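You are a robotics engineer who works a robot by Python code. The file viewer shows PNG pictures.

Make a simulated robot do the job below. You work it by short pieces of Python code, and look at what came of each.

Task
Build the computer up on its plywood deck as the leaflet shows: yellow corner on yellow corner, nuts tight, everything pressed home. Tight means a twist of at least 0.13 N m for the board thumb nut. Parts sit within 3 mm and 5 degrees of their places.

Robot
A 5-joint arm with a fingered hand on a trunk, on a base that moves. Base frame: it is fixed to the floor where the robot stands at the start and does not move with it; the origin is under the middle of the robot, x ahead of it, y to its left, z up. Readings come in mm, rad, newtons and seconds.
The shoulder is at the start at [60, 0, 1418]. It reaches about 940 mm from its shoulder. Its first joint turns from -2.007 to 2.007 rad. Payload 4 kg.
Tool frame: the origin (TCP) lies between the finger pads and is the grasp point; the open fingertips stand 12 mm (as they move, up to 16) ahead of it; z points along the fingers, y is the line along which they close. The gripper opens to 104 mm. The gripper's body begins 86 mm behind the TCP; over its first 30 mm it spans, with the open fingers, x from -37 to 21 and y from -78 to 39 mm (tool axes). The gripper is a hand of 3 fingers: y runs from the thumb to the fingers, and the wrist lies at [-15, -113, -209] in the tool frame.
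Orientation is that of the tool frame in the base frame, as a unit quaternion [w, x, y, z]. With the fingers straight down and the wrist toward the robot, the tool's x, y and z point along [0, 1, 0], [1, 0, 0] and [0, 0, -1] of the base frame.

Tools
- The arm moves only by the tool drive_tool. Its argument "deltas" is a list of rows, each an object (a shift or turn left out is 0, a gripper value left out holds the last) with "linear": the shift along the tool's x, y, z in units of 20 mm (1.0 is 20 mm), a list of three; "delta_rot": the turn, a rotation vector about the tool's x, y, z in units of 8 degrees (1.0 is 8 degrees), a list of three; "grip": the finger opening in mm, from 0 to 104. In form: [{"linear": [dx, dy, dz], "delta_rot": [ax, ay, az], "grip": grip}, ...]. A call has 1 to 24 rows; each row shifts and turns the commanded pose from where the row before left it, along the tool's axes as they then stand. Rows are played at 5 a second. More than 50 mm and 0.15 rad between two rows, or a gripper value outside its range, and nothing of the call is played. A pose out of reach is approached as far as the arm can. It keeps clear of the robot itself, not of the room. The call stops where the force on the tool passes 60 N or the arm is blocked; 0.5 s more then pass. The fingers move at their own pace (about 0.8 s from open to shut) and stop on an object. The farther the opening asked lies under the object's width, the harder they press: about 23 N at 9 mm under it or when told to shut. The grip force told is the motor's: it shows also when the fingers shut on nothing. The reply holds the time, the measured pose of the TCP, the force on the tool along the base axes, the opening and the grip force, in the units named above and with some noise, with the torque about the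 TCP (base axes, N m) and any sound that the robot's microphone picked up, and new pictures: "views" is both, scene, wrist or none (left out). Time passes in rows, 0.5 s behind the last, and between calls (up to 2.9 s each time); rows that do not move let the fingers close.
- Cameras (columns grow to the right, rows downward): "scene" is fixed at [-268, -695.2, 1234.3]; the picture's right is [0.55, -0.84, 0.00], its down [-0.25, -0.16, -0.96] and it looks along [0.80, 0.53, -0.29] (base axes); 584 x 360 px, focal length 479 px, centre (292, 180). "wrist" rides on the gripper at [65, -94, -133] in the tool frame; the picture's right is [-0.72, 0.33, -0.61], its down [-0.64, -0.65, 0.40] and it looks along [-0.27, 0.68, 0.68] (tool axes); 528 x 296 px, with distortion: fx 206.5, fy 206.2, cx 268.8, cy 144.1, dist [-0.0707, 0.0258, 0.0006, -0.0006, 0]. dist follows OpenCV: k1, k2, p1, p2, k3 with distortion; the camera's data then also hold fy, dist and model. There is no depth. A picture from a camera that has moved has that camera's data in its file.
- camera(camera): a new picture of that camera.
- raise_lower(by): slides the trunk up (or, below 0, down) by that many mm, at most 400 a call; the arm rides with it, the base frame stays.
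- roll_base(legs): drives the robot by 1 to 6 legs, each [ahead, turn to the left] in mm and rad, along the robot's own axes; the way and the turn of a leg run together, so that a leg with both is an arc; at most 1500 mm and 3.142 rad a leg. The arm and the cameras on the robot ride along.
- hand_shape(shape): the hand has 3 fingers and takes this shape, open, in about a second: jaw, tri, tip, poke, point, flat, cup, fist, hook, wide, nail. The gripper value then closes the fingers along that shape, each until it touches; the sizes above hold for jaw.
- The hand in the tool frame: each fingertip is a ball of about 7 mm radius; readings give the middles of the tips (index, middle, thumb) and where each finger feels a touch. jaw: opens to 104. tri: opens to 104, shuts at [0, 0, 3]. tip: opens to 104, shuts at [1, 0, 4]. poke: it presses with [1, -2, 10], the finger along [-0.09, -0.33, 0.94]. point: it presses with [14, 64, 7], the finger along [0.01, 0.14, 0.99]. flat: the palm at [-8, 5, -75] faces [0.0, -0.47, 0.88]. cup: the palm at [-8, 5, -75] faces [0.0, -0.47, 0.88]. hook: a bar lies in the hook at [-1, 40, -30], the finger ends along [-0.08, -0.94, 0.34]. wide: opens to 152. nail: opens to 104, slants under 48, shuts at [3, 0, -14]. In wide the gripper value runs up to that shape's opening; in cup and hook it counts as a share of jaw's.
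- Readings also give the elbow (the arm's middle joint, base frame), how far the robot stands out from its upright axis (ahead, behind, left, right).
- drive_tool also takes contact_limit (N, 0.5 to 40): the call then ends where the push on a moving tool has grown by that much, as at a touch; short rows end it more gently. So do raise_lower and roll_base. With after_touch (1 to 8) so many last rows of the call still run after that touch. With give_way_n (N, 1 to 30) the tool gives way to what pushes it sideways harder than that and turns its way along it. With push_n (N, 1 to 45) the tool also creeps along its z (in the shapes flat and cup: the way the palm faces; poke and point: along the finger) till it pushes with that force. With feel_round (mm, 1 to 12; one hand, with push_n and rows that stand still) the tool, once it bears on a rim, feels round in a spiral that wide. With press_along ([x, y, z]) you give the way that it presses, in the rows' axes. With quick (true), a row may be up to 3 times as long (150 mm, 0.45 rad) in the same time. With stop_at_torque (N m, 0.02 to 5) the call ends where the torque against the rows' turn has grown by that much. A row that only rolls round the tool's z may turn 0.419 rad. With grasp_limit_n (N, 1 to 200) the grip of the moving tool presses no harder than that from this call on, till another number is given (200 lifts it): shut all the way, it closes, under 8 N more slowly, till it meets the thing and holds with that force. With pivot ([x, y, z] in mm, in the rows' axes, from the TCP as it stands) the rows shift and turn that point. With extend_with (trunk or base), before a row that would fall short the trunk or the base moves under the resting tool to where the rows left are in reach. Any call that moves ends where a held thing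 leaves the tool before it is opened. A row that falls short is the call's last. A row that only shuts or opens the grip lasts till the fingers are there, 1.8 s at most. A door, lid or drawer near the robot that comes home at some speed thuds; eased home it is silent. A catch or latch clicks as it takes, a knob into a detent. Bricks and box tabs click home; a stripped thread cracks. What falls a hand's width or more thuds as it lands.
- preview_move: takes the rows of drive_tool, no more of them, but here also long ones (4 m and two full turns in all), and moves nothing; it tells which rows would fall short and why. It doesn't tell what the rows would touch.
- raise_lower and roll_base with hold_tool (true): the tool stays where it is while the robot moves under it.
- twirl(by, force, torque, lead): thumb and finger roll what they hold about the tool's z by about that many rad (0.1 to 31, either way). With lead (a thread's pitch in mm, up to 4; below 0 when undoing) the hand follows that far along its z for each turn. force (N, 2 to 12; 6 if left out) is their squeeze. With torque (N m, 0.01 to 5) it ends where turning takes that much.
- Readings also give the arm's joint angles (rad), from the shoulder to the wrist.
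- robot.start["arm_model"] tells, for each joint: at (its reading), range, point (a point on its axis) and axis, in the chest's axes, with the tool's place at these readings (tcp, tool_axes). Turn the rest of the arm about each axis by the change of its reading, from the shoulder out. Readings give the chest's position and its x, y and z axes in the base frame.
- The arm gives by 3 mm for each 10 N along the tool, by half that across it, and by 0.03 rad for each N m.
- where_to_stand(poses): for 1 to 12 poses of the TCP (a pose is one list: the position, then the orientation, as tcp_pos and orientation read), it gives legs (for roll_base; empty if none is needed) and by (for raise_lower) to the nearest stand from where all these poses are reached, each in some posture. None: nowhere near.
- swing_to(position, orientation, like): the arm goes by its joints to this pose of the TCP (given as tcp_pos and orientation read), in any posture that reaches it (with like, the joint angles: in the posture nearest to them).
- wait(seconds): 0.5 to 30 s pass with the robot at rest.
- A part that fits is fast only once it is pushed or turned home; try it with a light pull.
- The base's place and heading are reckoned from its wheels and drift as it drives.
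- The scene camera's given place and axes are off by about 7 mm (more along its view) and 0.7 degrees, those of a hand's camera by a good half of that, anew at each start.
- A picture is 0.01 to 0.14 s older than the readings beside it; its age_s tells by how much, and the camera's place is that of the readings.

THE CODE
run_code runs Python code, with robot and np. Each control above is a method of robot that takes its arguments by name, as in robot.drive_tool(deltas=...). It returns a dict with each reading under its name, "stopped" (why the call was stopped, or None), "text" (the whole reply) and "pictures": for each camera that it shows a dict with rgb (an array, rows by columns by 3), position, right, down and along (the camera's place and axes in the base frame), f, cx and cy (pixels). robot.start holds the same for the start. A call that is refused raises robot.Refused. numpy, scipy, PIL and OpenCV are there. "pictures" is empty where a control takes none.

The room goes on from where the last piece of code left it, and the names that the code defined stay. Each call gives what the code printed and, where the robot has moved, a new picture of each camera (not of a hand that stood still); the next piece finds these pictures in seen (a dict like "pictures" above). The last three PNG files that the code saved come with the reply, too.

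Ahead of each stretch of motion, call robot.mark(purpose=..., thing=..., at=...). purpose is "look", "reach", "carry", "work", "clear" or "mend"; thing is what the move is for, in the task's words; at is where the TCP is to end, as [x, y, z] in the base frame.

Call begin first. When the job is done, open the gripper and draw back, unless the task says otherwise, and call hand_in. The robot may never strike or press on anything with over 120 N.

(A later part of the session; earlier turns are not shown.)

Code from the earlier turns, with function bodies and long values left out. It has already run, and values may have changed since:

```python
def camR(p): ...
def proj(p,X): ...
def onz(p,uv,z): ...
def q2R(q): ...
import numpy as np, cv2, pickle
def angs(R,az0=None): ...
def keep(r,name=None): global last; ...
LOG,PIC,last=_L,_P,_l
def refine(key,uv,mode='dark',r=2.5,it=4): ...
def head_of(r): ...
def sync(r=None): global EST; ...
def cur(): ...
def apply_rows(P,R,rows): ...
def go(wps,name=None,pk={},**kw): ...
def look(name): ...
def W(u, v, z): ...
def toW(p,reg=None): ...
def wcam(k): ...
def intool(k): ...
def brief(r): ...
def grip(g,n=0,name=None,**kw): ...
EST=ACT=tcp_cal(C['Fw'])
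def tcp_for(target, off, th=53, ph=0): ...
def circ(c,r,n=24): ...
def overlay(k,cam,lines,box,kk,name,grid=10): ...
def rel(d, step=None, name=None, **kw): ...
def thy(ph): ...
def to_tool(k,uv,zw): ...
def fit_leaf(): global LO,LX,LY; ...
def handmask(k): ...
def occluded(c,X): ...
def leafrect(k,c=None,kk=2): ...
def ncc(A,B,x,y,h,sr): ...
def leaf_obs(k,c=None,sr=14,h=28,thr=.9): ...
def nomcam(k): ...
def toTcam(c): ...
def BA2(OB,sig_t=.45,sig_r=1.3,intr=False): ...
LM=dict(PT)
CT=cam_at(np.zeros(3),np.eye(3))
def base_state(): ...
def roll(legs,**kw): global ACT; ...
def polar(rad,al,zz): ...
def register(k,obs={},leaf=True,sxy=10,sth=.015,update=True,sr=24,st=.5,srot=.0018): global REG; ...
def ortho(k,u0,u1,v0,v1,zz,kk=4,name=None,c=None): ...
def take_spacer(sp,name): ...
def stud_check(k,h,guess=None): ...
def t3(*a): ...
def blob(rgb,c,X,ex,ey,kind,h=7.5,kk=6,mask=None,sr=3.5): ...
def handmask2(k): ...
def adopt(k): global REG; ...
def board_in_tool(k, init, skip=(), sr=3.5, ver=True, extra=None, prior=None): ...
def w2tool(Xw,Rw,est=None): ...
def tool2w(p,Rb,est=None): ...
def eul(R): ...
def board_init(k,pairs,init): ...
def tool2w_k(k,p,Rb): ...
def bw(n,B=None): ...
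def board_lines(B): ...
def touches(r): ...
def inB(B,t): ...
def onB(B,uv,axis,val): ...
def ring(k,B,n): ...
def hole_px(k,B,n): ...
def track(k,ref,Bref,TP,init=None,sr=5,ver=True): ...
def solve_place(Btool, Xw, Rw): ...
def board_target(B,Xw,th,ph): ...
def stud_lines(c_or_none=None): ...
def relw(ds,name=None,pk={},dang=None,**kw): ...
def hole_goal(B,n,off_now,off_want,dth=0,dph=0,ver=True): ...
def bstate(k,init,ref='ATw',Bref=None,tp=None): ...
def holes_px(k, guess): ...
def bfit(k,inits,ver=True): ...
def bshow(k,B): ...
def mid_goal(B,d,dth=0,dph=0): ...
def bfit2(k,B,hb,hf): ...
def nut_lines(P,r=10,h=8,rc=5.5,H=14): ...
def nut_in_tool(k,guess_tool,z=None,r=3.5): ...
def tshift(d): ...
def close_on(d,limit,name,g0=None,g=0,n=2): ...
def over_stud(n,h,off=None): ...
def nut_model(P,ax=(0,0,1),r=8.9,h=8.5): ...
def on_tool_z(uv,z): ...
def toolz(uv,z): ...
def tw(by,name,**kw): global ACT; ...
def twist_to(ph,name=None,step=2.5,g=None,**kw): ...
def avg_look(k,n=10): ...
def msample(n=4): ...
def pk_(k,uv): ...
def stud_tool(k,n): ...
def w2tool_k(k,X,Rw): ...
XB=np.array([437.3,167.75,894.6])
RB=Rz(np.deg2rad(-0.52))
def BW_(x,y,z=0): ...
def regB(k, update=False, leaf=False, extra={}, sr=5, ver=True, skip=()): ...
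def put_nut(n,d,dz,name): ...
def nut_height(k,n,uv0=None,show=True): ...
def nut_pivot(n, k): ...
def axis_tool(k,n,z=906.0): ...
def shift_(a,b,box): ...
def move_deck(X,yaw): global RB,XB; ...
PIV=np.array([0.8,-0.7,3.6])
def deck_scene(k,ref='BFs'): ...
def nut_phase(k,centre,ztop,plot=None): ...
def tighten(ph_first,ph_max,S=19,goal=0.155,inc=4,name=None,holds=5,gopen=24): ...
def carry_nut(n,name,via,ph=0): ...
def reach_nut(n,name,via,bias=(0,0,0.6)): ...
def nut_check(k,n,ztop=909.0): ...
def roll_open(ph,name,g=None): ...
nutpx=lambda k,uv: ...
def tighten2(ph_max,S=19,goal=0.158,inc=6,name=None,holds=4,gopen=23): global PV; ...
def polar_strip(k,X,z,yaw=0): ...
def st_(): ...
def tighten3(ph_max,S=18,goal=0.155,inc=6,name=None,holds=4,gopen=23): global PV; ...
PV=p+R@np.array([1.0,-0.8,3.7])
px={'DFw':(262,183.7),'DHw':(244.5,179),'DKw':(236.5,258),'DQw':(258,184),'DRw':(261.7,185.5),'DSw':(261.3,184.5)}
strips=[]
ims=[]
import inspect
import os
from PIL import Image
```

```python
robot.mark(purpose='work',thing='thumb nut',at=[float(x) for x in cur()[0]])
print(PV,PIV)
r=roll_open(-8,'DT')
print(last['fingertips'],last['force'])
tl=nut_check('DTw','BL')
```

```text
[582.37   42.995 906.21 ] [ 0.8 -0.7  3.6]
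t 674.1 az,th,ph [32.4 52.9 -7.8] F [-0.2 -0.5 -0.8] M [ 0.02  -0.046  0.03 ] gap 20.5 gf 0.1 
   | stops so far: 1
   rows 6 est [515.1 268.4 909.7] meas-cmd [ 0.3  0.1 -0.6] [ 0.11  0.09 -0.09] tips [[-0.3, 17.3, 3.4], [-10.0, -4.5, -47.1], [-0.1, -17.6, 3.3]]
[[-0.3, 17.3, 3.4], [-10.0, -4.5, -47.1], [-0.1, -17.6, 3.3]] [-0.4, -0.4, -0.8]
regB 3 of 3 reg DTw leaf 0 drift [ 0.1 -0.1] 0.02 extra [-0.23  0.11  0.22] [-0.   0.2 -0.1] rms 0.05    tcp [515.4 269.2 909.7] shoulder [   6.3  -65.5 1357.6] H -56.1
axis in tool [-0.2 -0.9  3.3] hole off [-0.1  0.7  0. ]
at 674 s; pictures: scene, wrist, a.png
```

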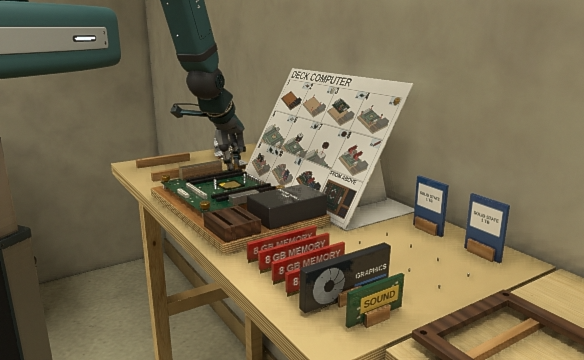

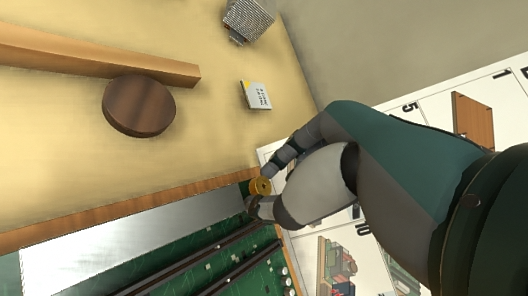

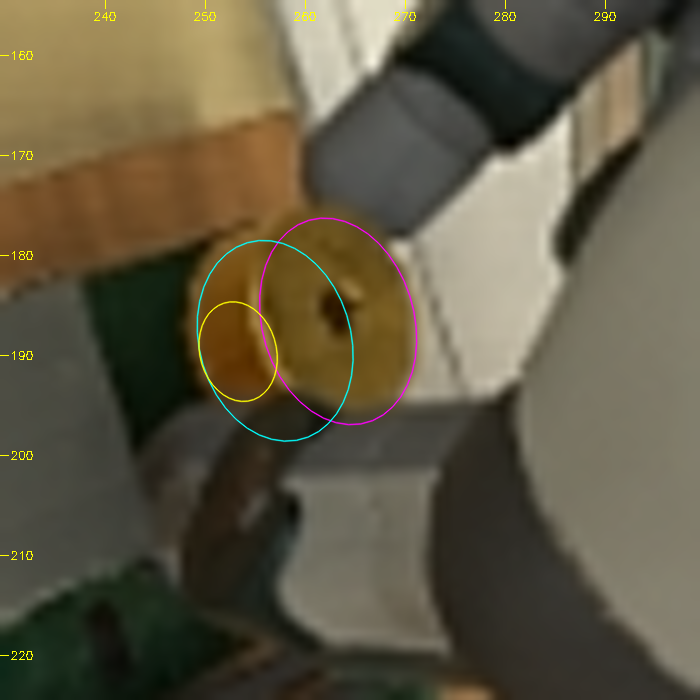

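```python
p,R,a=cur(); PV=p+R@np.array([0.3,-0.7,3.4]); PIV=np.array([0.8,-0.7,3.6])
log=tighten3(18,S=19,name='DU',gopen=21,inc=6)
```

```text
-7.9 Mz -0.05 F [-2.1, 0.3, 0.1] idx [-0.2, 13.3, 4.0] th [0.7, -14.0, 3.2] gf 18.8 
-1.9 Mz -0.04 F [-2.0, -1.6, -0.6] idx [1.0, 12.8, 3.9] th [0.2, -13.9, 2.8] gf 19.1 
4.1 Mz 0.01 F [-1.0, 0.1, -1.8] idx [1.0, 12.8, 3.9] th [-0.6, -14.4, 3.0] gf 18.9 
10.1 Mz 0.03 F [-0.9, -0.2, -0.8] idx [0.7, 13.4, 3.3] th [-0.6, -14.4, 3.0] gf 18.8 
16.1 Mz 0.07 F [-1.7, 0.5, -0.5] idx [0.7, 13.4, 3.3] th [-0.6, -14.4, 3.0] gf 19.0 
18 Mz 0.07 F [0.0, -0.9, -0.1] idx [0.7, 13.4, 3.3] th [-1.3, -13.8, 3.0] gf 18.7 
18 Mz 0.12 F [-0.3, -0.7, 0.3] idx [0.7, 13.4, 3.3] th [-1.3, -13.8, 3.0] gf 18.8 
18 Mz 0.08 F [-0.5, 0.5, -0.6] idx [0.7, 13.4, 3.3] th [0.3, -12.9, 3.5] gf 19.2 
18 Mz 0.07 F [-0.4, 0.5, 0.1] idx [0.7, 13.4, 3.3] th [0.3, -12.9, 3.5] gf 18.6 
18 Mz 0.1 F [-0.9, -1.0, 0.3] idx [0.7, 13.4, 3.3] th [0.3, -12.9, 3.5] gf 18.7 
best3 0.09
t 685.0 az,th,ph [30.8 51.7 18. ] F [-0.9  1.   0. ] M [0.015 0.017 0.04 ] gap 22.3 gf 0.2 
   | mean force: [-0.27, 0.06, -1.07]
   | stops so far: 1
   rows 1 est [515.4 266.6 910.1] meas-cmd [ 0.9 -0.5  0.1] [ 0.01  0.04 -0.16] tips [[0.6, 17.4, 3.8], [-9.1, -4.7, -48.4], [0.3, -19.3, 3.4]]
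at 685 s; pictures: scene, wrist
```

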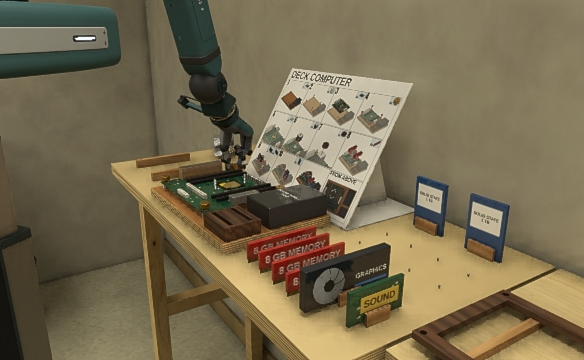

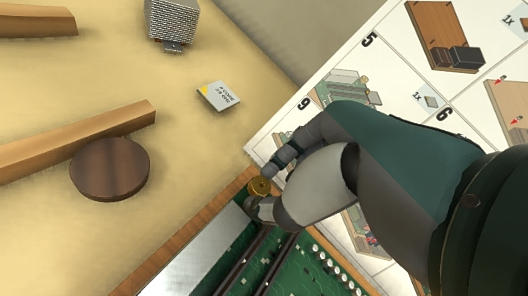

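```python
print(len(LOG), type(LOG[-1]), LOG[-1].keys() if hasattr(LOG[-1],'keys') else '')
free=[]
for r in LOG:
    if r['time_s']<380: continue
    Rm=q2R(r['orientation'])
    try: a=np.rad2deg(angs(Rm))
    except Exception as e: a=np.zeros(3)
    if r['grip_force']>9:
        print(round(r['time_s'],1),np.round(r['tcp_pos']),'a',np.round(a,1),'Mz',r['moment'][2],'F',r['force'],'i',r['fingertips'][0],'t',r['fingertips'][2],'gf',r['grip_force'])
    elif r['grip_force']<1 and np.linalg.norm(r['force'])<2: free.append(r['moment'][2])
print(np.mean(free),np.std(free),len(free))
```

```text
288 <class 'dict'> dict_keys(['position', 'right', 'down', 'along', 'f', 'cx', 'cy', 'age_s', 'rgb', 'cam', 'name', 'tcp', 'R', 'tips', 'joints', 'base', 'stand', 'est', 'reg'])
Traceback (most recent call last):
  File "code204", line 5, in <module>
    if r['time_s']<380: continue
       ~^^^^^^^^^^
KeyError: 'time_s'
at 685 s; pictures: none, as the robot has not moved
```

```python
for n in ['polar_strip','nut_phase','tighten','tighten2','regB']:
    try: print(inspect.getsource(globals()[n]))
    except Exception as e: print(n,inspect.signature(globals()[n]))
tl=nut_check('DUw','BL')
ims=[]
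for k in ['DRw','DTw','DSw','DUw']:
    ims.append(np.array(Image.fromarray(PIC[k]['rgb'][168:206,242:280]).resize((380,380),Image.BICUBIC)))
im=np.hstack(ims).astype(float); im=np.clip((im-20)*1.9,0,255).astype(np.uint8)
Image.fromarray(im).save('b.png')
```

```text
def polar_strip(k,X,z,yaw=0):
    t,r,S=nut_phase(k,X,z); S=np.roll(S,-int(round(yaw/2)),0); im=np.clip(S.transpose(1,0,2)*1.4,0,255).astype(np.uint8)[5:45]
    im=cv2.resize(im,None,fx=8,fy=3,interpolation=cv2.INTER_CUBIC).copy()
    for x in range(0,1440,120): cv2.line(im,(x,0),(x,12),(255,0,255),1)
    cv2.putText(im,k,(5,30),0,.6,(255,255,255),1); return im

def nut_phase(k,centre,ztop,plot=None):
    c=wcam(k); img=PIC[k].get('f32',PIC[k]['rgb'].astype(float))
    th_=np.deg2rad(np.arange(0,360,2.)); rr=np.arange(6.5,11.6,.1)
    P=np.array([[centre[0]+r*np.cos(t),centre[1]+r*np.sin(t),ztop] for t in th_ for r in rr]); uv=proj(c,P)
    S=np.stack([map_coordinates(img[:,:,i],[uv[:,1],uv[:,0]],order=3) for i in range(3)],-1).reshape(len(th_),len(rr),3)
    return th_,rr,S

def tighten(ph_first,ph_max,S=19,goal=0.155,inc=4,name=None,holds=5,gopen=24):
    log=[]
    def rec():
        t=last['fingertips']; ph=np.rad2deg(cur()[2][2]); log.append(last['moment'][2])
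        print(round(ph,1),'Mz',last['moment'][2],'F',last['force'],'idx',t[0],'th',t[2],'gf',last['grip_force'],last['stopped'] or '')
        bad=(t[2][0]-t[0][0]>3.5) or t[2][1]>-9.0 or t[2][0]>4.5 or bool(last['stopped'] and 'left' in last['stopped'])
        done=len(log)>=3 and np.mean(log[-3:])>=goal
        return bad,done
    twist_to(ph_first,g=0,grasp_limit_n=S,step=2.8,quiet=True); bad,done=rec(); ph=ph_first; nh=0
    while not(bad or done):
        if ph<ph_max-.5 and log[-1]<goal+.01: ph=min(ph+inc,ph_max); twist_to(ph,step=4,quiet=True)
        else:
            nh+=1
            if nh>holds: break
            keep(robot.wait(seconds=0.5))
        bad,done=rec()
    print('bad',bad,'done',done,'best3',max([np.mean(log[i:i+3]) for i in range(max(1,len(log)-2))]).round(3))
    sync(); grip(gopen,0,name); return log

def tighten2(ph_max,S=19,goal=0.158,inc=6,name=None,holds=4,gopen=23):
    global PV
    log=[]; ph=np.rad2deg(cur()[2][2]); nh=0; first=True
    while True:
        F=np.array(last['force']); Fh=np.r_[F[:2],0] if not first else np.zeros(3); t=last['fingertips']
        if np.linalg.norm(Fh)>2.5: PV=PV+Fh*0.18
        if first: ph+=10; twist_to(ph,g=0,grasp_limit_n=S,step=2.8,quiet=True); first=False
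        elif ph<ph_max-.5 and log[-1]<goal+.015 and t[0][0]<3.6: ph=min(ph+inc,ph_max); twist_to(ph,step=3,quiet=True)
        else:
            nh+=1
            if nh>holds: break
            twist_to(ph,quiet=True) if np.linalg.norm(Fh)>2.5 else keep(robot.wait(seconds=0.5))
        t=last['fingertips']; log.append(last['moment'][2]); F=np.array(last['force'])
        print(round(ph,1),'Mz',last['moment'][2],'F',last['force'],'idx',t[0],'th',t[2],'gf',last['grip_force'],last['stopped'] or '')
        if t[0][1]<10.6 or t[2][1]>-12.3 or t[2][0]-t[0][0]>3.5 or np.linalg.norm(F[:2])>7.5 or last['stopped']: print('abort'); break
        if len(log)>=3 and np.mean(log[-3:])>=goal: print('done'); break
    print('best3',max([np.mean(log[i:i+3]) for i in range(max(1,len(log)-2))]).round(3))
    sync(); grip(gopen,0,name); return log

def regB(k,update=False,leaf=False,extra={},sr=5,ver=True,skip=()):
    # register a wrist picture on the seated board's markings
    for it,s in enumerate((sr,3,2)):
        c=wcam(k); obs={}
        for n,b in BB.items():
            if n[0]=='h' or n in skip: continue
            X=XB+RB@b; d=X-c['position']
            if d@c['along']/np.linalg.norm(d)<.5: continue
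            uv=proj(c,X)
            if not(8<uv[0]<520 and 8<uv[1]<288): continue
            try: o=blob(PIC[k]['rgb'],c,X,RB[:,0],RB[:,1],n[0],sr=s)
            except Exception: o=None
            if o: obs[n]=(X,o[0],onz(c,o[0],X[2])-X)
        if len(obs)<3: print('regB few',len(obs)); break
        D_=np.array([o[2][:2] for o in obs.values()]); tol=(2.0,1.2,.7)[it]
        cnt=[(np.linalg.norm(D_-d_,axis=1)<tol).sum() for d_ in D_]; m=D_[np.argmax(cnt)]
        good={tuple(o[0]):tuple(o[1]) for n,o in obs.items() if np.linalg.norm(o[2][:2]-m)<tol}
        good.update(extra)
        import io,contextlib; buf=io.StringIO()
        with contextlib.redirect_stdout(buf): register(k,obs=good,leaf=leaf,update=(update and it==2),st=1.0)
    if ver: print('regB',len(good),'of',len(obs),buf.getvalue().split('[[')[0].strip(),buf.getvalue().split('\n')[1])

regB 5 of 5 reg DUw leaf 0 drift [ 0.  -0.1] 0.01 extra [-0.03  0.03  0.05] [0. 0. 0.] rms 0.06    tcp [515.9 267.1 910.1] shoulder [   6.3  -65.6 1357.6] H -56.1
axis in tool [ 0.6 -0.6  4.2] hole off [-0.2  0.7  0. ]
at 685 s; pictures: a.png, b.png
```

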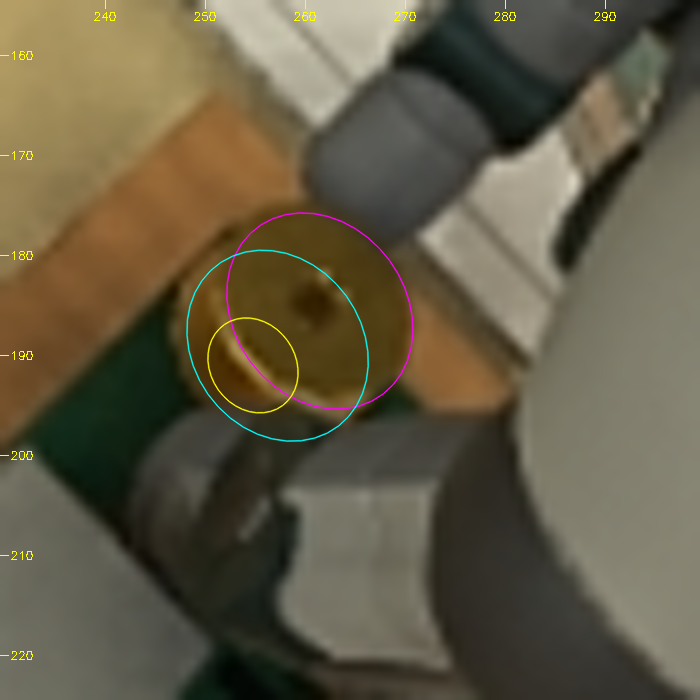

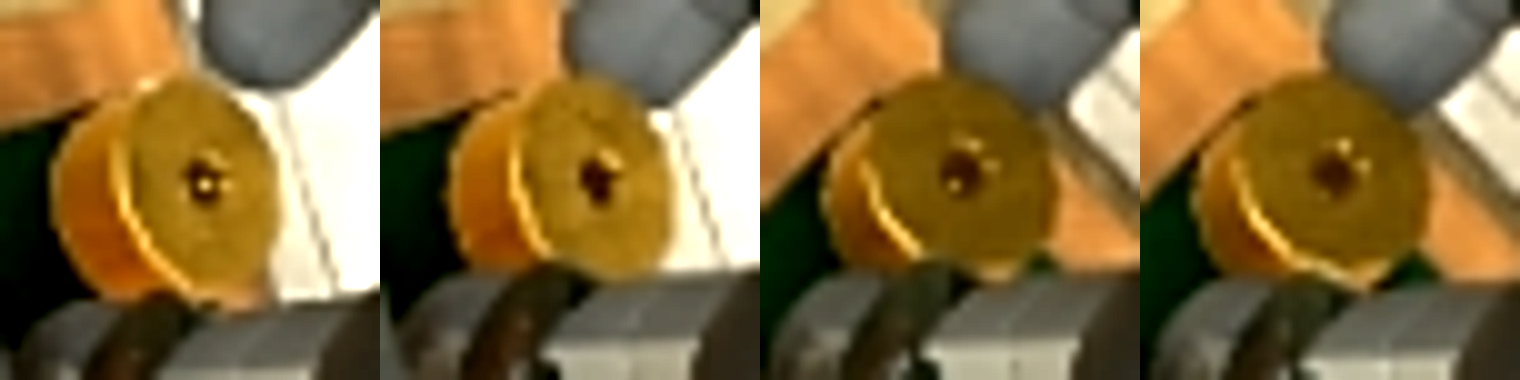

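```python
avg_look('DUw')
S=LM['sBLt']; out=[]
for k in ['DQw','DRw','DSw','DTw','DUw']:
    c=wcam(k)
    uv=refine(k,proj(c,np.r_[S[:2],909]),'dark',2.5); X=onz(c,uv,909.0)
    print(k,'f32' in PIC[k],X.round(1),np.rad2deg(angs(PIC[k]['R'])).round(1))
    out.append(polar_strip(k,X,909.0))
Image.fromarray(np.vstack(out)).save('a.png')
im=PIC['DUw']['f32'][168:206,242:280]; im2=PIC['DSw'].get('f32',PIC['DSw']['rgb'].astype(float))[168:206,242:280]
Image.fromarray(np.clip((np.hstack([cv2.resize(x,None,fx=18,fy=18,interpolation=cv2.INTER_CUBIC) for x in (im2,im)])-20)*1.9,0,255).astype(np.uint8)).save('b.png')
```

```text
DQw False [514.7 268.6 909. ] [ 8.7 52.5 -8. ]
DRw False [514.5 269.  909. ] [ 8.9 52.6 -7.9]
DSw True [515. 269. 909.] [ 7.7 51.8 17.9]
DTw False [514.8 269.  909. ] [ 8.9 52.9 -7.9]
DUw True [514.8 269.  909. ] [ 7.3 51.7 17.9]
at 685 s; pictures: a.png, b.png
```

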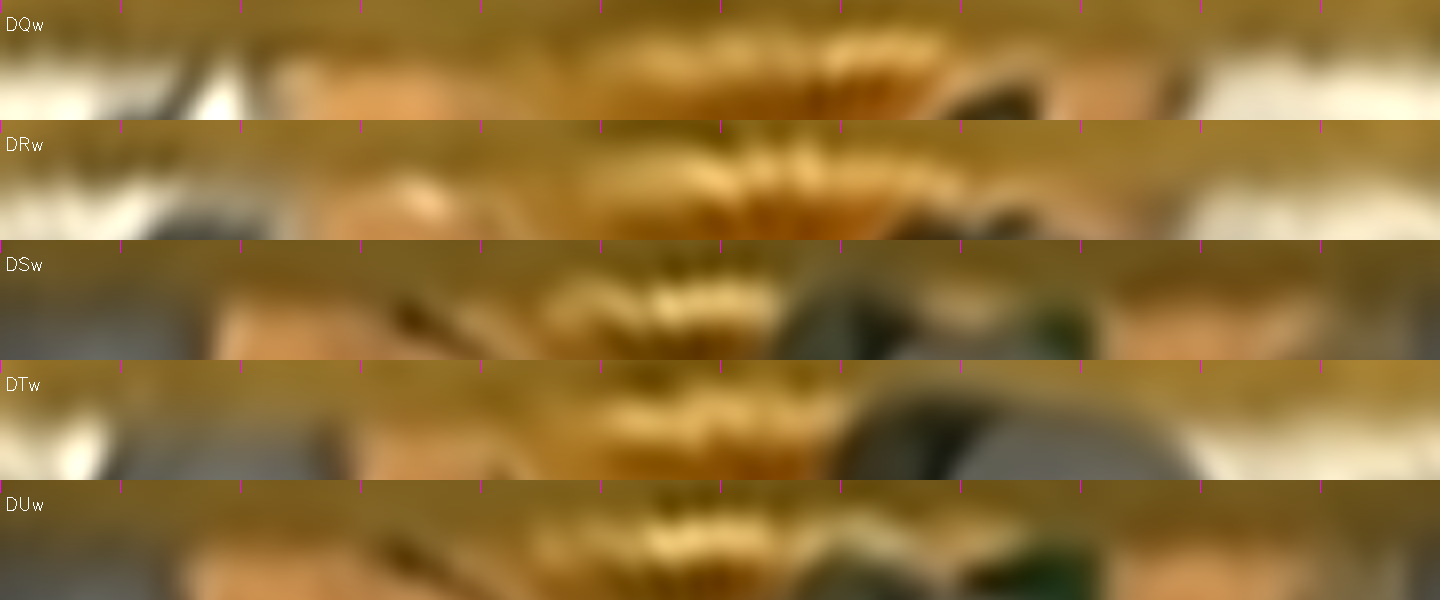

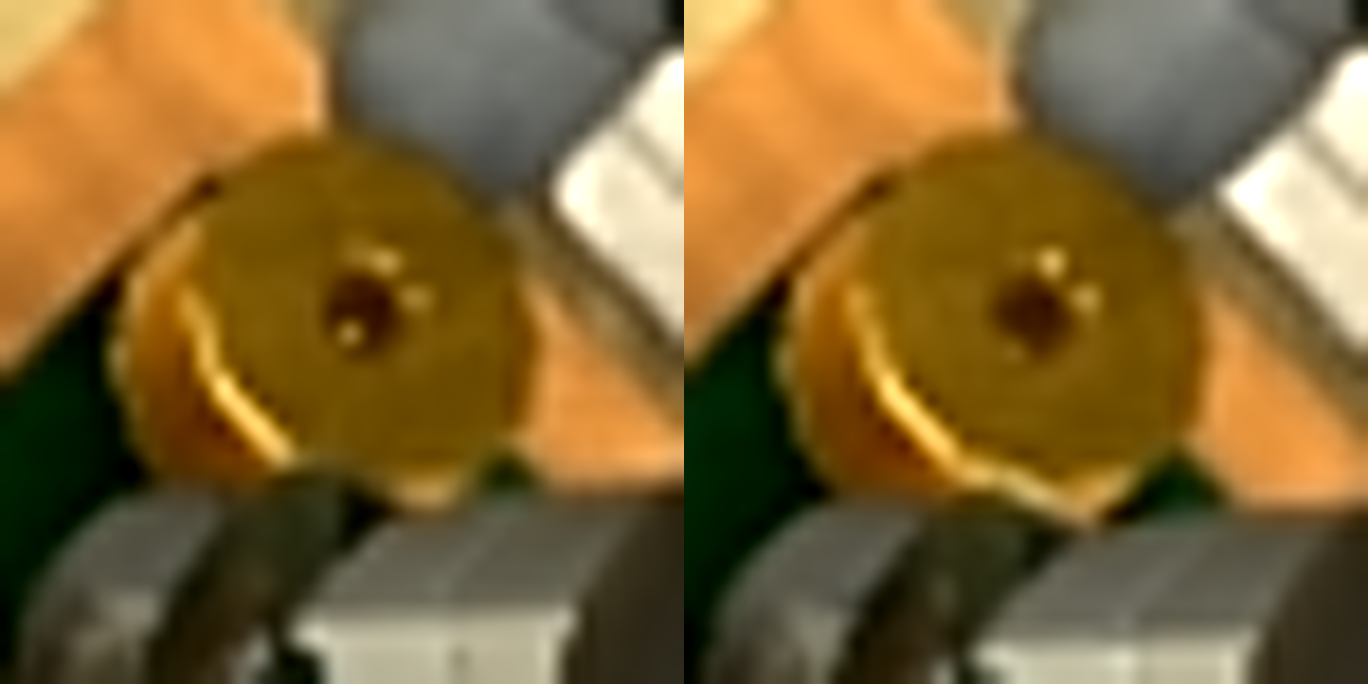

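```python
for e in LOG:
    if e['cam']=='wrist' and len(e['name'])>=2 and e['name'][:2]>='BS':
        if not(e['name'][0] in 'BCD' and e['name'][1].isupper()): continue
        a=np.rad2deg(angs(e['R'])); y=e['R'][:,1]
        print(e['name'],np.round(toW(e['tcp'])),'th,ph',a[1:].round(0),'dir',round(np.rad2deg(np.arctan2(y[1],y[0]))+23),'tips',e['tips'][0],e['tips'][2])
```

```text
BS [520.  63. 910.] th,ph [49. 30.] dir -13 tips [ 0.8 11.2  4.3] [ -2.5 -14.5   2.4]
BT [519.  61. 909.] th,ph [44. 43.] dir -23 tips [ 0.4 12.3  4.2] [  2.3 -14.1   3.3]
BU [ 615. -225.  872.] th,ph [53. -0.] dir -16 tips [ 0.1 23.2  4.3] [ -0.2 -24.7   2.8]
BV [ 612. -223.  875.] th,ph [53. -0.] dir -16 tips [ 0.5 13.8  4.1] [  0.  -14.2   1.2]
BW [353. 274. 927.] th,ph [53.  0.] dir 42 tips [ 0.5 13.8  4.1] [  0.  -14.2   1.2]
BX [352. 272. 913.] th,ph [53.  0.] dir 42 tips [ 0.1 13.2  3.5] [  1.  -14.    3.4]
BY [353. 275. 909.] th,ph [53.  0.] dir 42 tips [1.4 8.6 4.1] [ -0.8 -10.5   2.2]
BZ [350. 275. 910.] th,ph [ 44. -44.] dir 80 tips [ 0.7 22.1  3.9] [  0.  -22.1   3.9]
CA [353. 276. 911.] th,ph [52. 10.] dir 33 tips [0.6 7.4 3.2] [5.8 1.8 0.1]
CB [353. 277. 910.] th,ph [52. 10.] dir 34 tips [-0.4 26.3  3.5] [  0.  -26.9   3. ]
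CC [357. 270. 911.] th,ph [ 53. -10.] dir 50 tips [ 0.2 20.6  3.7] [  0.1 -21.6   3.4]
CD [358. 267. 910.] th,ph [51. 18.] dir 26 tips [ 2.8 12.3  4. ] [ -1.5 -13.9   1.9]
CE [358. 267. 909.] th,ph [45. 40.] dir 8 tips [ 0.5 10.6  4.7] [  2.8 -15.2   2.2]
CF [357. 269. 910.] th,ph [53. -3.] dir 44 tips [ 0.4 21.6  4.2] [  0.  -22.4   3.4]
CG [359. 271. 911.] th,ph [ 51. -19.] dir 59 tips [ 1.1 14.5  2.9] [  0.3 -17.    2. ]
CH [362. 273. 911.] th,ph [51. 20.] dir 24 tips [3.1 0.7 0.1] [13.4  6.6 -4.1]
CI [351. 264. 908.] th,ph [ 52. -12.] dir 53 tips [-0.3 21.8  4.5] [  0.2 -24.    2.1]
CJ [353. 263. 911.] th,ph [51. 22.] dir 22 tips [ 1.2 17.6  3.6] [  0.  -22.2   2. ]
CK [351. 268. 908.] th,ph [53. -4.] dir 46 tips [ 0.1 21.7  4.5] [  0.  -22.2   2. ]
CL [351. 266. 910.] th,ph [ 51. -22.] dir 61 tips [ 0.1 21.7  4.5] [  0.  -22.2   2. ]
CM [351. 264. 910.] th,ph [52. 15.] dir 29 tips [-0.3 19.3  4.2] [  0.6 -20.    2.9]
CN [ 608. -284.  877.] th,ph [53.  0.] dir -22 tips [ 0.5 23.2  3.5] [ -0.7 -23.5   3.3]
CO [ 611. -283.  873.] th,ph [53.  0.] dir -22 tips [-0.6 12.9  4. ] [  0.  -15.4   3.6]
CP [353.  56. 924.] th,ph [53.  0.] dir 16 tips [-0.6 12.9  4. ] [  1.1 -13.8   1.9]
CQ [351.  57. 911.] th,ph [53.  0.] dir 17 tips [-0.6 12.9  4. ] [  1.5 -14.6   2.1]
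CR [352.  56. 909.] th,ph [53.  0.] dir 17 tips [-0.5 18.6  4.5] [  0.  -18.3   2. ]
CS [352.  58. 910.] th,ph [ 47. -36.] dir 49 tips [-0.5 22.1  4. ] [ -0.2 -23.3   3.3]
CT [352.  55. 909.] th,ph [51. 23.] dir -4 tips [-0.3 21.6  3.8] [  0.3 -22.8   3.3]
CU [353.  58. 909.] th,ph [ 50. -26.] dir 40 tips [-0.3 21.6  3.8] [  0.3 -22.8   3.3]
CV [353.  57. 908.] th,ph [53. 11.] dir 7 tips [-0.3 23.2  4.1] [  1.1 -23.2   3. ]
CW [ 611. -345.  876.] th,ph [53. -0.] dir -27 tips [ 0.5 24.   3.9] [  0.  -25.    3.1]
CX [ 611. -344.  874.] th,ph [53. -0.] dir -27 tips [ 1.5 12.1  4.2] [ -0.3 -15.8   3.5]
CY [522. 265. 924.] th,ph [53. -0.] dir 31 tips [ 1.5 12.1  4.2] [  0.7 -15.9   3.1]
CZ [524. 266. 912.] th,ph [53. -0.] dir 31 tips [2.2 8.5 2.5] [  0.9 -13.4   2.4]
DA [522. 266. 913.] th,ph [ 52. -13.] dir 42 tips [ 1.8 19.2  3.2] [ -0.2 -21.3   3. ]
DB [523. 266. 909.] th,ph [ 52. -13.] dir 42 tips [ 0.5 12.5  4.5] [ -0.4 -14.6   2.7]
DC [519. 267. 911.] th,ph [ 45. -42.] dir 66 tips [-0.6 21.8  4.3] [  0.3 -21.1   2.3]
DD [522. 265. 910.] th,ph [53.  3.] dir 28 tips [ 0.9 17.9  3.8] [ -0.1 -19.4   3.3]
DE [521. 266. 909.] th,ph [ 49. -30.] dir 56 tips [-0.5 19.2  4.7] [  0.1 -19.3   3. ]
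DF [522. 264. 909.] th,ph [53.  6.] dir 26 tips [ 0.2 18.2  4.1] [ -0.8 -20.2   2.7]
DG [520. 267. 911.] th,ph [ 48. -32.] dir 58 tips [ 0.5 18.3  3.7] [ -0.8 -20.2   2.7]
DH [521. 267. 912.] th,ph [53. 10.] dir 22 tips [-0.1 17.5  4. ] [  1.  -17.8   3.6]
DI [512. 282. 910.] th,ph [ 50. -28.] dir 57 tips [-0.4 21.7  4. ] [  0.2 -21.3   2.8]
DJ [514. 284. 911.] th,ph [ 51. -18.] dir 48 tips [ 0.2 18.7  5.3] [ -5.7 -30.3   2.8]
DK [515. 293. 954.] th,ph [53. -7.] dir 40 tips [ 0.7 10.8  3.2] [  0.1 -13.1   2.5]
DL [500. 238. 911.] th,ph [ 48. -34.] dir 58 tips [ 0.2 20.7  3.7] [  0.4 -21.4   3.4]
DM [519. 271. 910.] th,ph [ 48. -32.] dir 58 tips [1.  8.3 3. ] [  0.6 -16.9   2.7]
DN [517. 270. 910.] th,ph [ 48. -32.] dir 59 tips [ 0.  18.3  3.7] [  0.3 -20.    2.8]
DO [513. 270. 910.] th,ph [ 48. -32.] dir 59 tips [ 1.2 20.1  2.8] [  0.3 -20.    2.8]
DP [510. 274. 909.] th,ph [ 50. -25.] dir 54 tips [ 0.2 19.8  3.9] [  0.5 -19.6   3.2]
DQ [519. 266. 911.] th,ph [52. -8.] dir 38 tips [ 0.2 19.9  4.3] [ -0.4 -21.2   2.8]
DR [517. 268. 911.] th,ph [53. -8.] dir 38 tips [ 0.2 19.9  4.3] [ -0.4 -21.2   2.8]
DS [515. 267. 910.] th,ph [52. 18.] dir 17 tips [-0.3 17.3  3.4] [ -0.1 -17.6   3.3]
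DT [516. 268. 909.] th,ph [53. -8.] dir 38 tips [-0.3 17.3  3.4] [ -0.1 -17.6   3.3]
DU [516. 266. 910.] th,ph [52. 18.] dir 16 tips [ 0.6 17.4  3.8] [  0.3 -19.3   3.4]
at 685 s; pictures: none, as the robot has not moved
```

```python
robot.mark(purpose='reach',thing='thumb nut',at=[float(x) for x in cur()[0]])
p,R,a=cur()
wps=[(tcp_for(PV+[0,0,h],PIV,thy(x),x),thy(x),x) for x,h in ((12,3),(2,10),(-9,18))]
go(wps,None,pk=dict(step=6,rstep=.11),quiet=True)
print(base_state())
r=keep(robot.roll_base(legs=[[58,0]],hold_tool=True)); sync(); ACT=EST; brief(r)
print(base_state()); look('DV')
tl=nut_check('DVw','BL')
```

```text
(array([-27.169, -15.716]), np.float64(-0.9791429658745171))
t 687.0 az,th,ph [32.4 52.7 -8.5] F [-1.1  0.2  0.6] M [ 0.017 -0.015  0.   ] gap 22.3 gf 0.1 
   | stops so far: 1
   | cut short: leg 1
(array([-27.077, -15.677]), np.float64(-0.9790446451120697))
regB 5 of 6 reg DVw leaf 0 drift [-0.3  0.7] -0.07 extra [-0.03  0.03  0.04] [0.1 0.1 0.2] rms 0.14    tcp [514.7 268.2 927.8] shoulder [   6.2  -65.6 1357.6] H -56.1
axis in tool [ 1.9  0.2 21.6] hole off [-0.3  0.8  0. ]
at 687 s; pictures: scene, wrist, a.png
```

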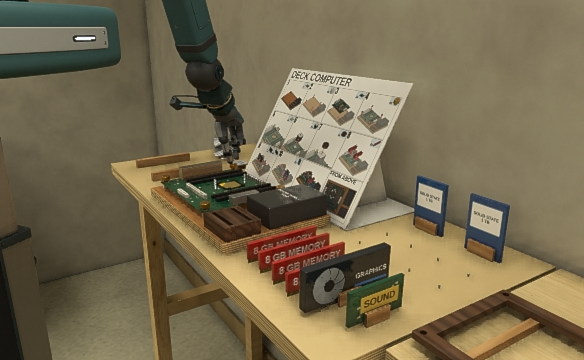

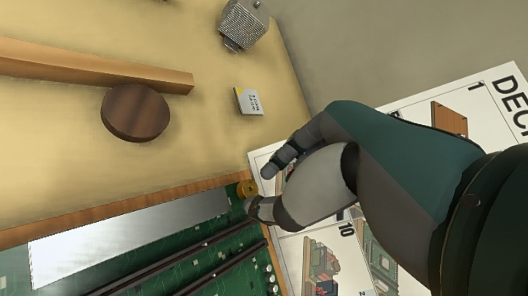

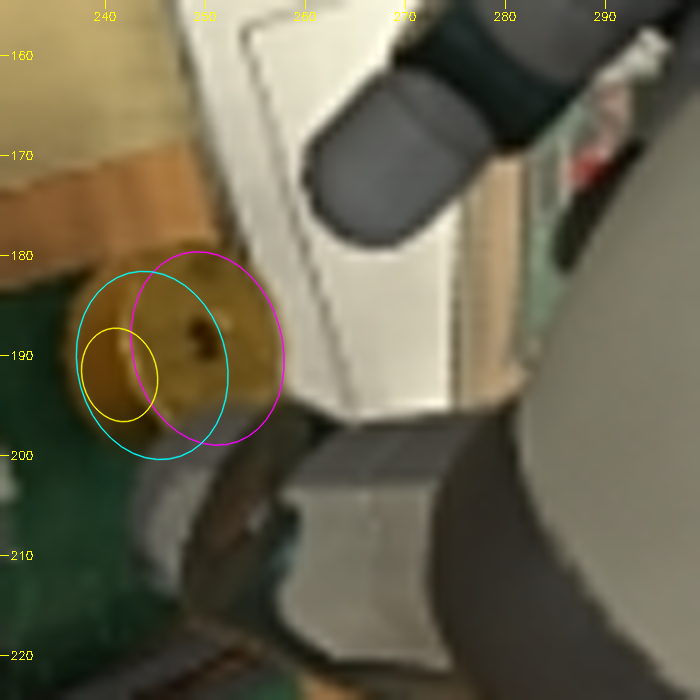

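```python
print(last['stopped'])
roll([[58,0]])
print(base_state())
X=W(np.r_[514.8,269.0,906.0]) if True else None
print(X,PV)
PV=X.copy()
wps=[(tcp_for(PV+[0,0,h],PIV,thy(x),x),thy(x),x) for x,h in ((-12,18),(-14,13))]
go(wps,'DW',pk=dict(step=18,rstep=.1,grip=26))
tl=nut_check('DWw','BL')
```

```text
None
t 688.3 az,th,ph [32.3 52.8 -8.6] F [-0.1 -0.1  0.2] M [-0.017  0.015  0.01 ] gap 22.3 gf 0.1 
   | stops so far: 1
   base [  9.1 -66.7] H -56.07 shoulder [  42.4 -116.6 1358.1] tcp [549.6 216.7 927.3] [286.0, 286.0, 651.0, 326.0]
(array([  9.069, -66.719]), np.float64(-0.978633130842394))
Traceback (most recent call last):
  File "code209", line 5, in <module>
    X=W(np.r_[514.8,269.0,906.0]) if True else None
      ~^^^^^^^^^^^^^^^^^^^^^^^^^^
TypeError: W() missing 2 required positional arguments: 'v' and 'z'
at 688 s; pictures: scene, wrist
```

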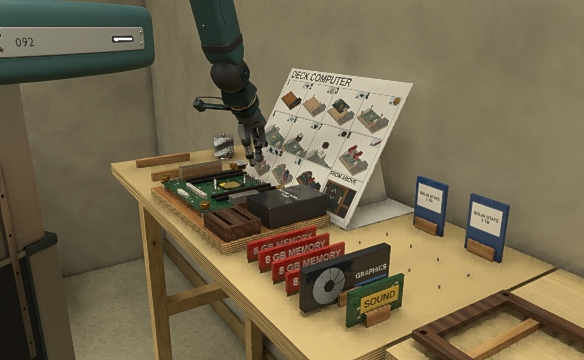

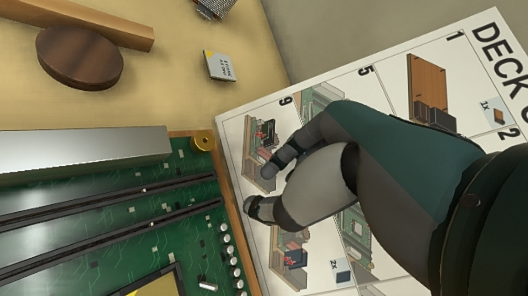

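```python
look('DW')
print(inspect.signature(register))
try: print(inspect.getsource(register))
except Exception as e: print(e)
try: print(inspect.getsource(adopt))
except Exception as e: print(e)
register('DWw',update=False)
regB('DWw')
c=wcam('DWw'); uv=refine('DWw',refine('DWw',proj(c,np.r_[514.8,269,909]),'dark',3.5),'dark',2.5); print(uv,onz(c,uv,909.))
overlay('DWw',c,board_lines((XB,RB)),(0,100,300,296),4,'a.png')
```

```text
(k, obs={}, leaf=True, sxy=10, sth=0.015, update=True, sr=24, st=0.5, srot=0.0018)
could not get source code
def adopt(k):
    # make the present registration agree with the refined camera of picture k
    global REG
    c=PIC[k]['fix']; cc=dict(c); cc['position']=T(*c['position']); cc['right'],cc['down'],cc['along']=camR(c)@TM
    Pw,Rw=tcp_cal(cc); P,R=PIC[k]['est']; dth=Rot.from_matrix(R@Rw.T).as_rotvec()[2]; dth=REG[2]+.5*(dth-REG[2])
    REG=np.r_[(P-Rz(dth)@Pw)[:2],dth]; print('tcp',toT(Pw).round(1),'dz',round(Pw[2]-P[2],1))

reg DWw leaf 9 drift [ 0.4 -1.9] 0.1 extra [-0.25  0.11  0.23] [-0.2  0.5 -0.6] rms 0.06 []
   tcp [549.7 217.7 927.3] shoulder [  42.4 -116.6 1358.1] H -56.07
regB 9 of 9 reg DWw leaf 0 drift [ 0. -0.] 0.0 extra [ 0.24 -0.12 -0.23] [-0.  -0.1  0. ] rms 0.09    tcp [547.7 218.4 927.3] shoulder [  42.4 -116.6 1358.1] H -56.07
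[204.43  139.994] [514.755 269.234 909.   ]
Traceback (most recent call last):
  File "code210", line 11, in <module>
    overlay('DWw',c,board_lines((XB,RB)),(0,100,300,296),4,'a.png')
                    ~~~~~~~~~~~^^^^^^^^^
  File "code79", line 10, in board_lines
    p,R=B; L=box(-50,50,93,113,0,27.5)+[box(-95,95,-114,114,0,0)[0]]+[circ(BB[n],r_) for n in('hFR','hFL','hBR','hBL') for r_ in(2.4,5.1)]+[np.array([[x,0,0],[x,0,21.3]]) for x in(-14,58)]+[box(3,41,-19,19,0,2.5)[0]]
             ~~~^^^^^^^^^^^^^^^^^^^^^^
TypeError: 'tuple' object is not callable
at 688 s; pictures: none, as the robot has not moved
```

```python
def box(x0,x1,y0,y1,z0,z1):
    q=np.array([[x0,y0],[x1,y0],[x1,y1],[x0,y1],[x0,y0]],float)
    return [np.c_[q,np.full(5,z1)],np.c_[q,np.full(5,z0)]]+[np.array([[a,b,z0],[a,b,z1]]) for a,b in q[:4]]
def world_in_tool(k,X):
    c=wcam(k); M=camR(CT).T@camR(c); return CT['position']+M@(np.array(X,float)-c['position'])
p,R,a=cur(); PV=p+R@world_in_tool('DWw',[514.8,269.1,906.]); print(PV,toW(PV))
robot.mark(purpose='reach',thing='thumb nut',at=[float(x) for x in tcp_for(PV,PIV,thy(-14),-14)])
wps=[(tcp_for(PV+[0,0,h],PIV,thy(x),x),thy(x),x) for x,h in ((-13,19),(-14,12))]
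go(wps,'DX',pk=dict(step=18,rstep=.1,grip=26))
tl=nut_check('DXw','BL')
p,R,a=cur(); X=p+R@world_in_tool('DXw',[514.8,269.1,906.]); print(X-PV, 'dir',np.rad2deg(np.arctan2(R[1,1],R[0,1]))+23)
```

```text
[583.842  41.073 905.637] [516.225 267.146 905.637]
t 690.5 az,th,ph [ 38.2  52.1 -14. ] F [ 0.4  0.1 -0.3] M [-0.017  0.015  0.01 ] gap 26.7 gf 0.0 
   | stops so far: 1
   rows 6 est [516.6 267.8 921.4] meas-cmd [-0.8  0.8  0.3] [ 0.05 -0.07 -0.12] tips [[-0.1, 19.6, 3.1], [-8.4, -4.6, -46.1], [0.3, -21.6, 3.3]]
regB 3 of 3 reg DXw leaf 0 drift [ 0.1 -0.1] 0.02 extra [ 0.07 -0.03 -0.06] [ 0.  -0.1  0. ] rms 0.02    tcp [515.5 269.2 921.4] shoulder [  39.1 -114.8 1357.8] H -56.06
axis in tool [ 2.1 -1.1 15.4] hole off [-0.1  0.7  0. ]
[-0.049  0.61   0.259] dir 49.123050165549344
at 691 s; pictures: scene, wrist, a.png
```

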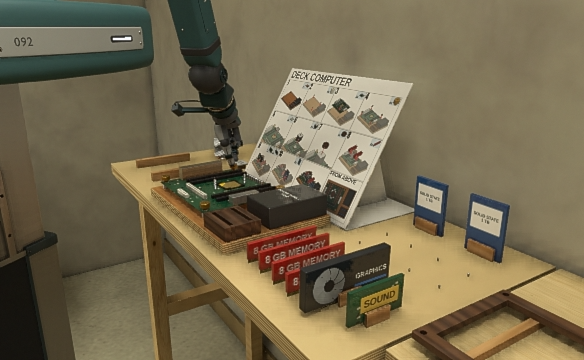

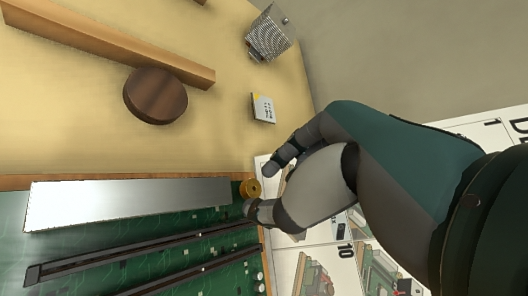

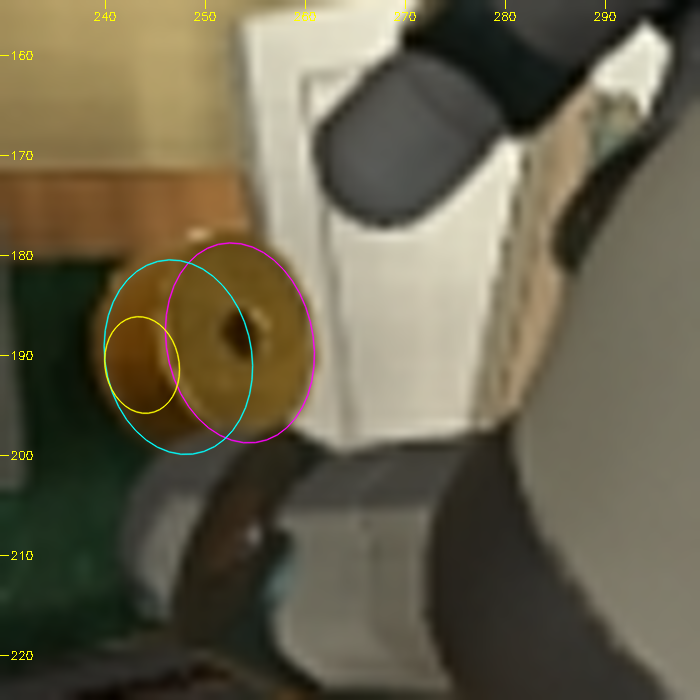

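```python
PV=X.copy(); PV[2]=906.0
go([(tcp_for(PV,PIV,thy(-14),-14),thy(-14),-14)],'DY',pk=dict(step=5),contact_limit=3)
tl=nut_check('DYw','BL')
print(world_in_tool('DYw',[514.8,269.1,906.]).round(1), touches(last))
```

```text
t 691.6 az,th,ph [ 38.2  52.2 -14. ] F [-0.1  0.5 -0.4] M [-0.018 -0.008 -0.01 ] gap 26.7 gf 0.1 
   | stops so far: 1
   rows 4 est [516.4 268.4 910. ] meas-cmd [-0.4  1.   1. ] [0.03 0.   0.1 ] tips [[-0.1, 19.6, 3.1], [-8.4, -4.6, -46.1], [0.3, -21.6, 3.3]]
regB 3 of 3 reg DYw leaf 0 drift [ 0.  -0.1] 0.01 extra [ 0.18 -0.07 -0.16] [ 0.  -0.1  0.1] rms 0.04    tcp [516.1 269.7 910. ] shoulder [  39.1 -114.7 1357.8] H -56.07
axis in tool [ 0.6 -1.8  4.3] hole off [-0.2  0.9  0. ]
[ 1.2 -1.3  4.2] [None, None, None]
at 692 s; pictures: scene, wrist, a.png
```

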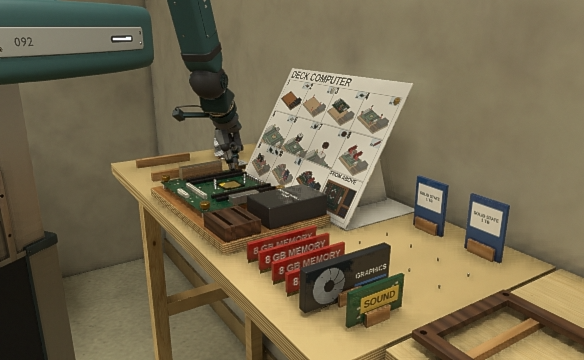

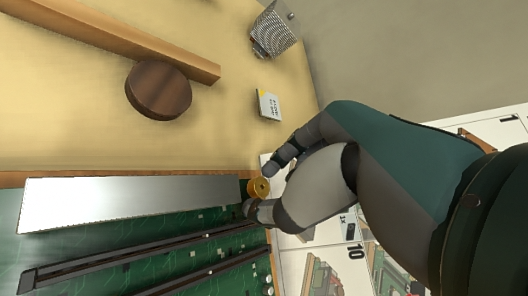

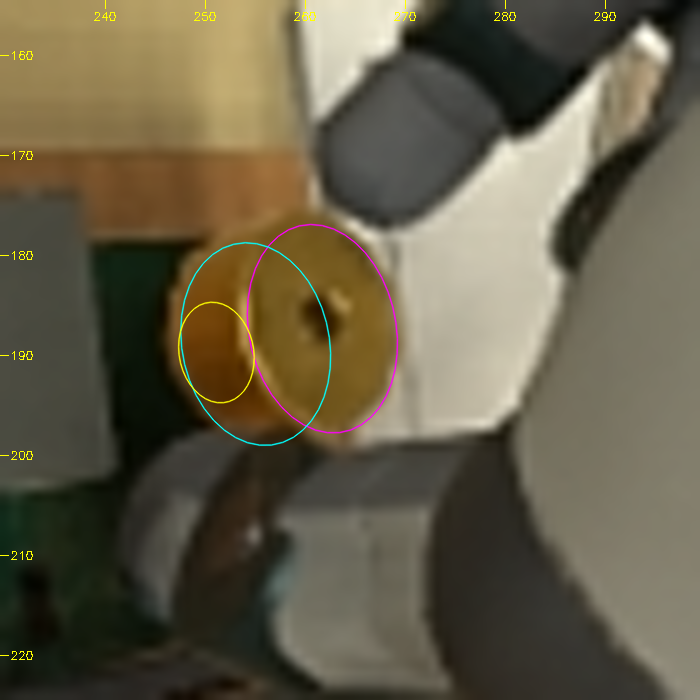

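```python
robot.mark(purpose='work',thing='thumb nut',at=[float(x) for x in cur()[0]])
p,R,a=cur(); PV=p+R@np.array([1.0,-1.5,4.1]); PIV=np.array([0.8,-0.7,3.6])
log=tighten3(24,S=19,name='DZ',gopen=21,inc=6.5)
```

```text
-13.9 Mz 0.04 F [-0.8, -1.3, 0.0] idx [0.7, 13.0, 3.6] th [-1.0, -14.7, 3.1] gf 19.6 
-7.4 Mz 0.07 F [-0.5, 1.5, 1.4] idx [0.7, 13.0, 3.6] th [-2.0, -13.6, 2.1] gf 18.9 
-0.9 Mz -0.01 F [-0.4, -4.0, 0.1] idx [0.7, 13.0, 3.6] th [-0.1, -14.4, 2.0] gf 18.8 
5.6 Mz 0.03 F [0.7, -4.9, 0.0] idx [0.7, 13.0, 3.6] th [-1.1, -12.9, 2.2] gf 18.8 
12.1 Mz 0.09 F [-0.1, -4.1, 0.2] idx [0.5, 11.5, 3.4] th [-1.8, -13.0, 1.8] gf 18.9 
18.6 Mz 0.09 F [-0.8, -3.7, 0.4] idx [0.5, 11.5, 3.4] th [-1.8, -13.0, 1.8] gf 18.4 
24 Mz 0.1 F [-1.8, -3.7, -0.7] idx [0.8, 13.3, 3.2] th [-1.1, -13.5, 2.4] gf 18.6 
24 Mz 0.1 F [-0.4, -3.7, 1.3] idx [0.0, 13.0, 2.7] th [-1.1, -13.5, 2.4] gf 19.0 
24 Mz 0.11 F [-0.8, -4.1, -0.1] idx [0.3, 11.6, 2.7] th [-0.7, -12.8, 1.9] gf 19.0 
24 Mz 0.13 F [-1.4, -3.7, -0.5] idx [0.3, 11.6, 2.7] th [-0.7, -12.8, 1.9] gf 18.9 
24 Mz 0.1 F [-1.4, -1.9, -0.2] idx [0.3, 11.6, 2.7] th [0.5, -12.7, 1.7] gf 18.8 
best3 0.113
t 702.7 az,th,ph [35.6 50.6 24.1] F [ 0.6 -0.3 -1.3] M [ 0.021 -0.024  0.   ] gap 20.5 gf 0.1 
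   | mean force: [-0.43, -1.07, -0.91]
   | stops so far: 1
   rows 1 est [517.5 262.2 909.1] meas-cmd [0.6 0.9 1.1] [ 0.05 -0.01 -0.05] tips [[0.6, 14.7, 2.7], [-8.0, -3.7, -59.2], [0.6, -17.2, 3.4]]
at 703 s; pictures: scene, wrist
```

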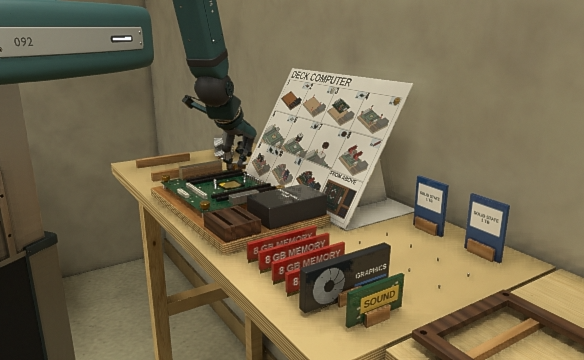

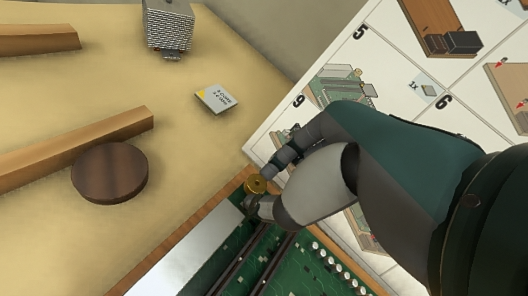

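```python
avg_look('DZw')
tl=nut_check('DZw','BL'); print(world_in_tool('DZw',[514.8,269.1,906.]).round(1), touches(last))
print(last['text'])
out=[]
for k in ['DQw','DRw','DTw','DYw','DSw','DUw','DZw']:
    c=wcam(k)
    uv=refine(k,proj(c,np.r_[514.8,269,909]),'dark',2.5); X=onz(c,uv,909.0)
    out.append(polar_strip(k,X,909.0))
Image.fromarray(np.vstack(out)).save('b.png')
```

```text
regB 5 of 5 reg DZw leaf 0 drift [ 0.1 -0.1] 0.01 extra [ 0.17 -0.23 -0.31] [-0.  -0.2  0.1] rms 0.06    tcp [517.5 263.1 909.1] shoulder [  39.1 -114.7 1357.8] H -56.05
axis in tool [ 4.6 -1.   4.8] hole off [-0.3  0.5  0. ]
[ 5.4 -0.9  5.1] [None, None, None]
time_s: 702.7
tcp_pos: [584.3, 36.2, 910.4]
orientation: [-0.088, 0.742, 0.658, 0.097]
force: [0.4, -0.5, -1.3]
mean force: [-0.43, -1.07, -0.91]
moment: [0.01, -0.03, 0.0]
finger_gap: 20.5
grip_force: 0.1
shape: tip
fingertips: [[0.6, 14.7, 2.7], [-8.0, -3.7, -59.2], [0.6, -17.2, 3.4]]
joint angles: [-1.6, 1.234, 0.0, 1.592, 0.0, -0.372, 0.422]
elbow: [320.6, -46.6, 1436.4]
joints allow a turn about the tool's z of: [0.0, 0.0]
trunk travel left (down, up): [-871.0, 119.0]
robot x, y, heading: [-14.5, -62.4, -1.387]
stands out: [286.0, 286.0, 648.0, 326.0]
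chest position: [-16.5, -60.8, 1357.7]
chest axes: [[0.183, -0.9831, 0.0001], [0.9831, 0.183, -0.0003], [0.0003, 0.0001, 1.0]]
stops so far: 1
at 703 s; pictures: a.png, b.png
```

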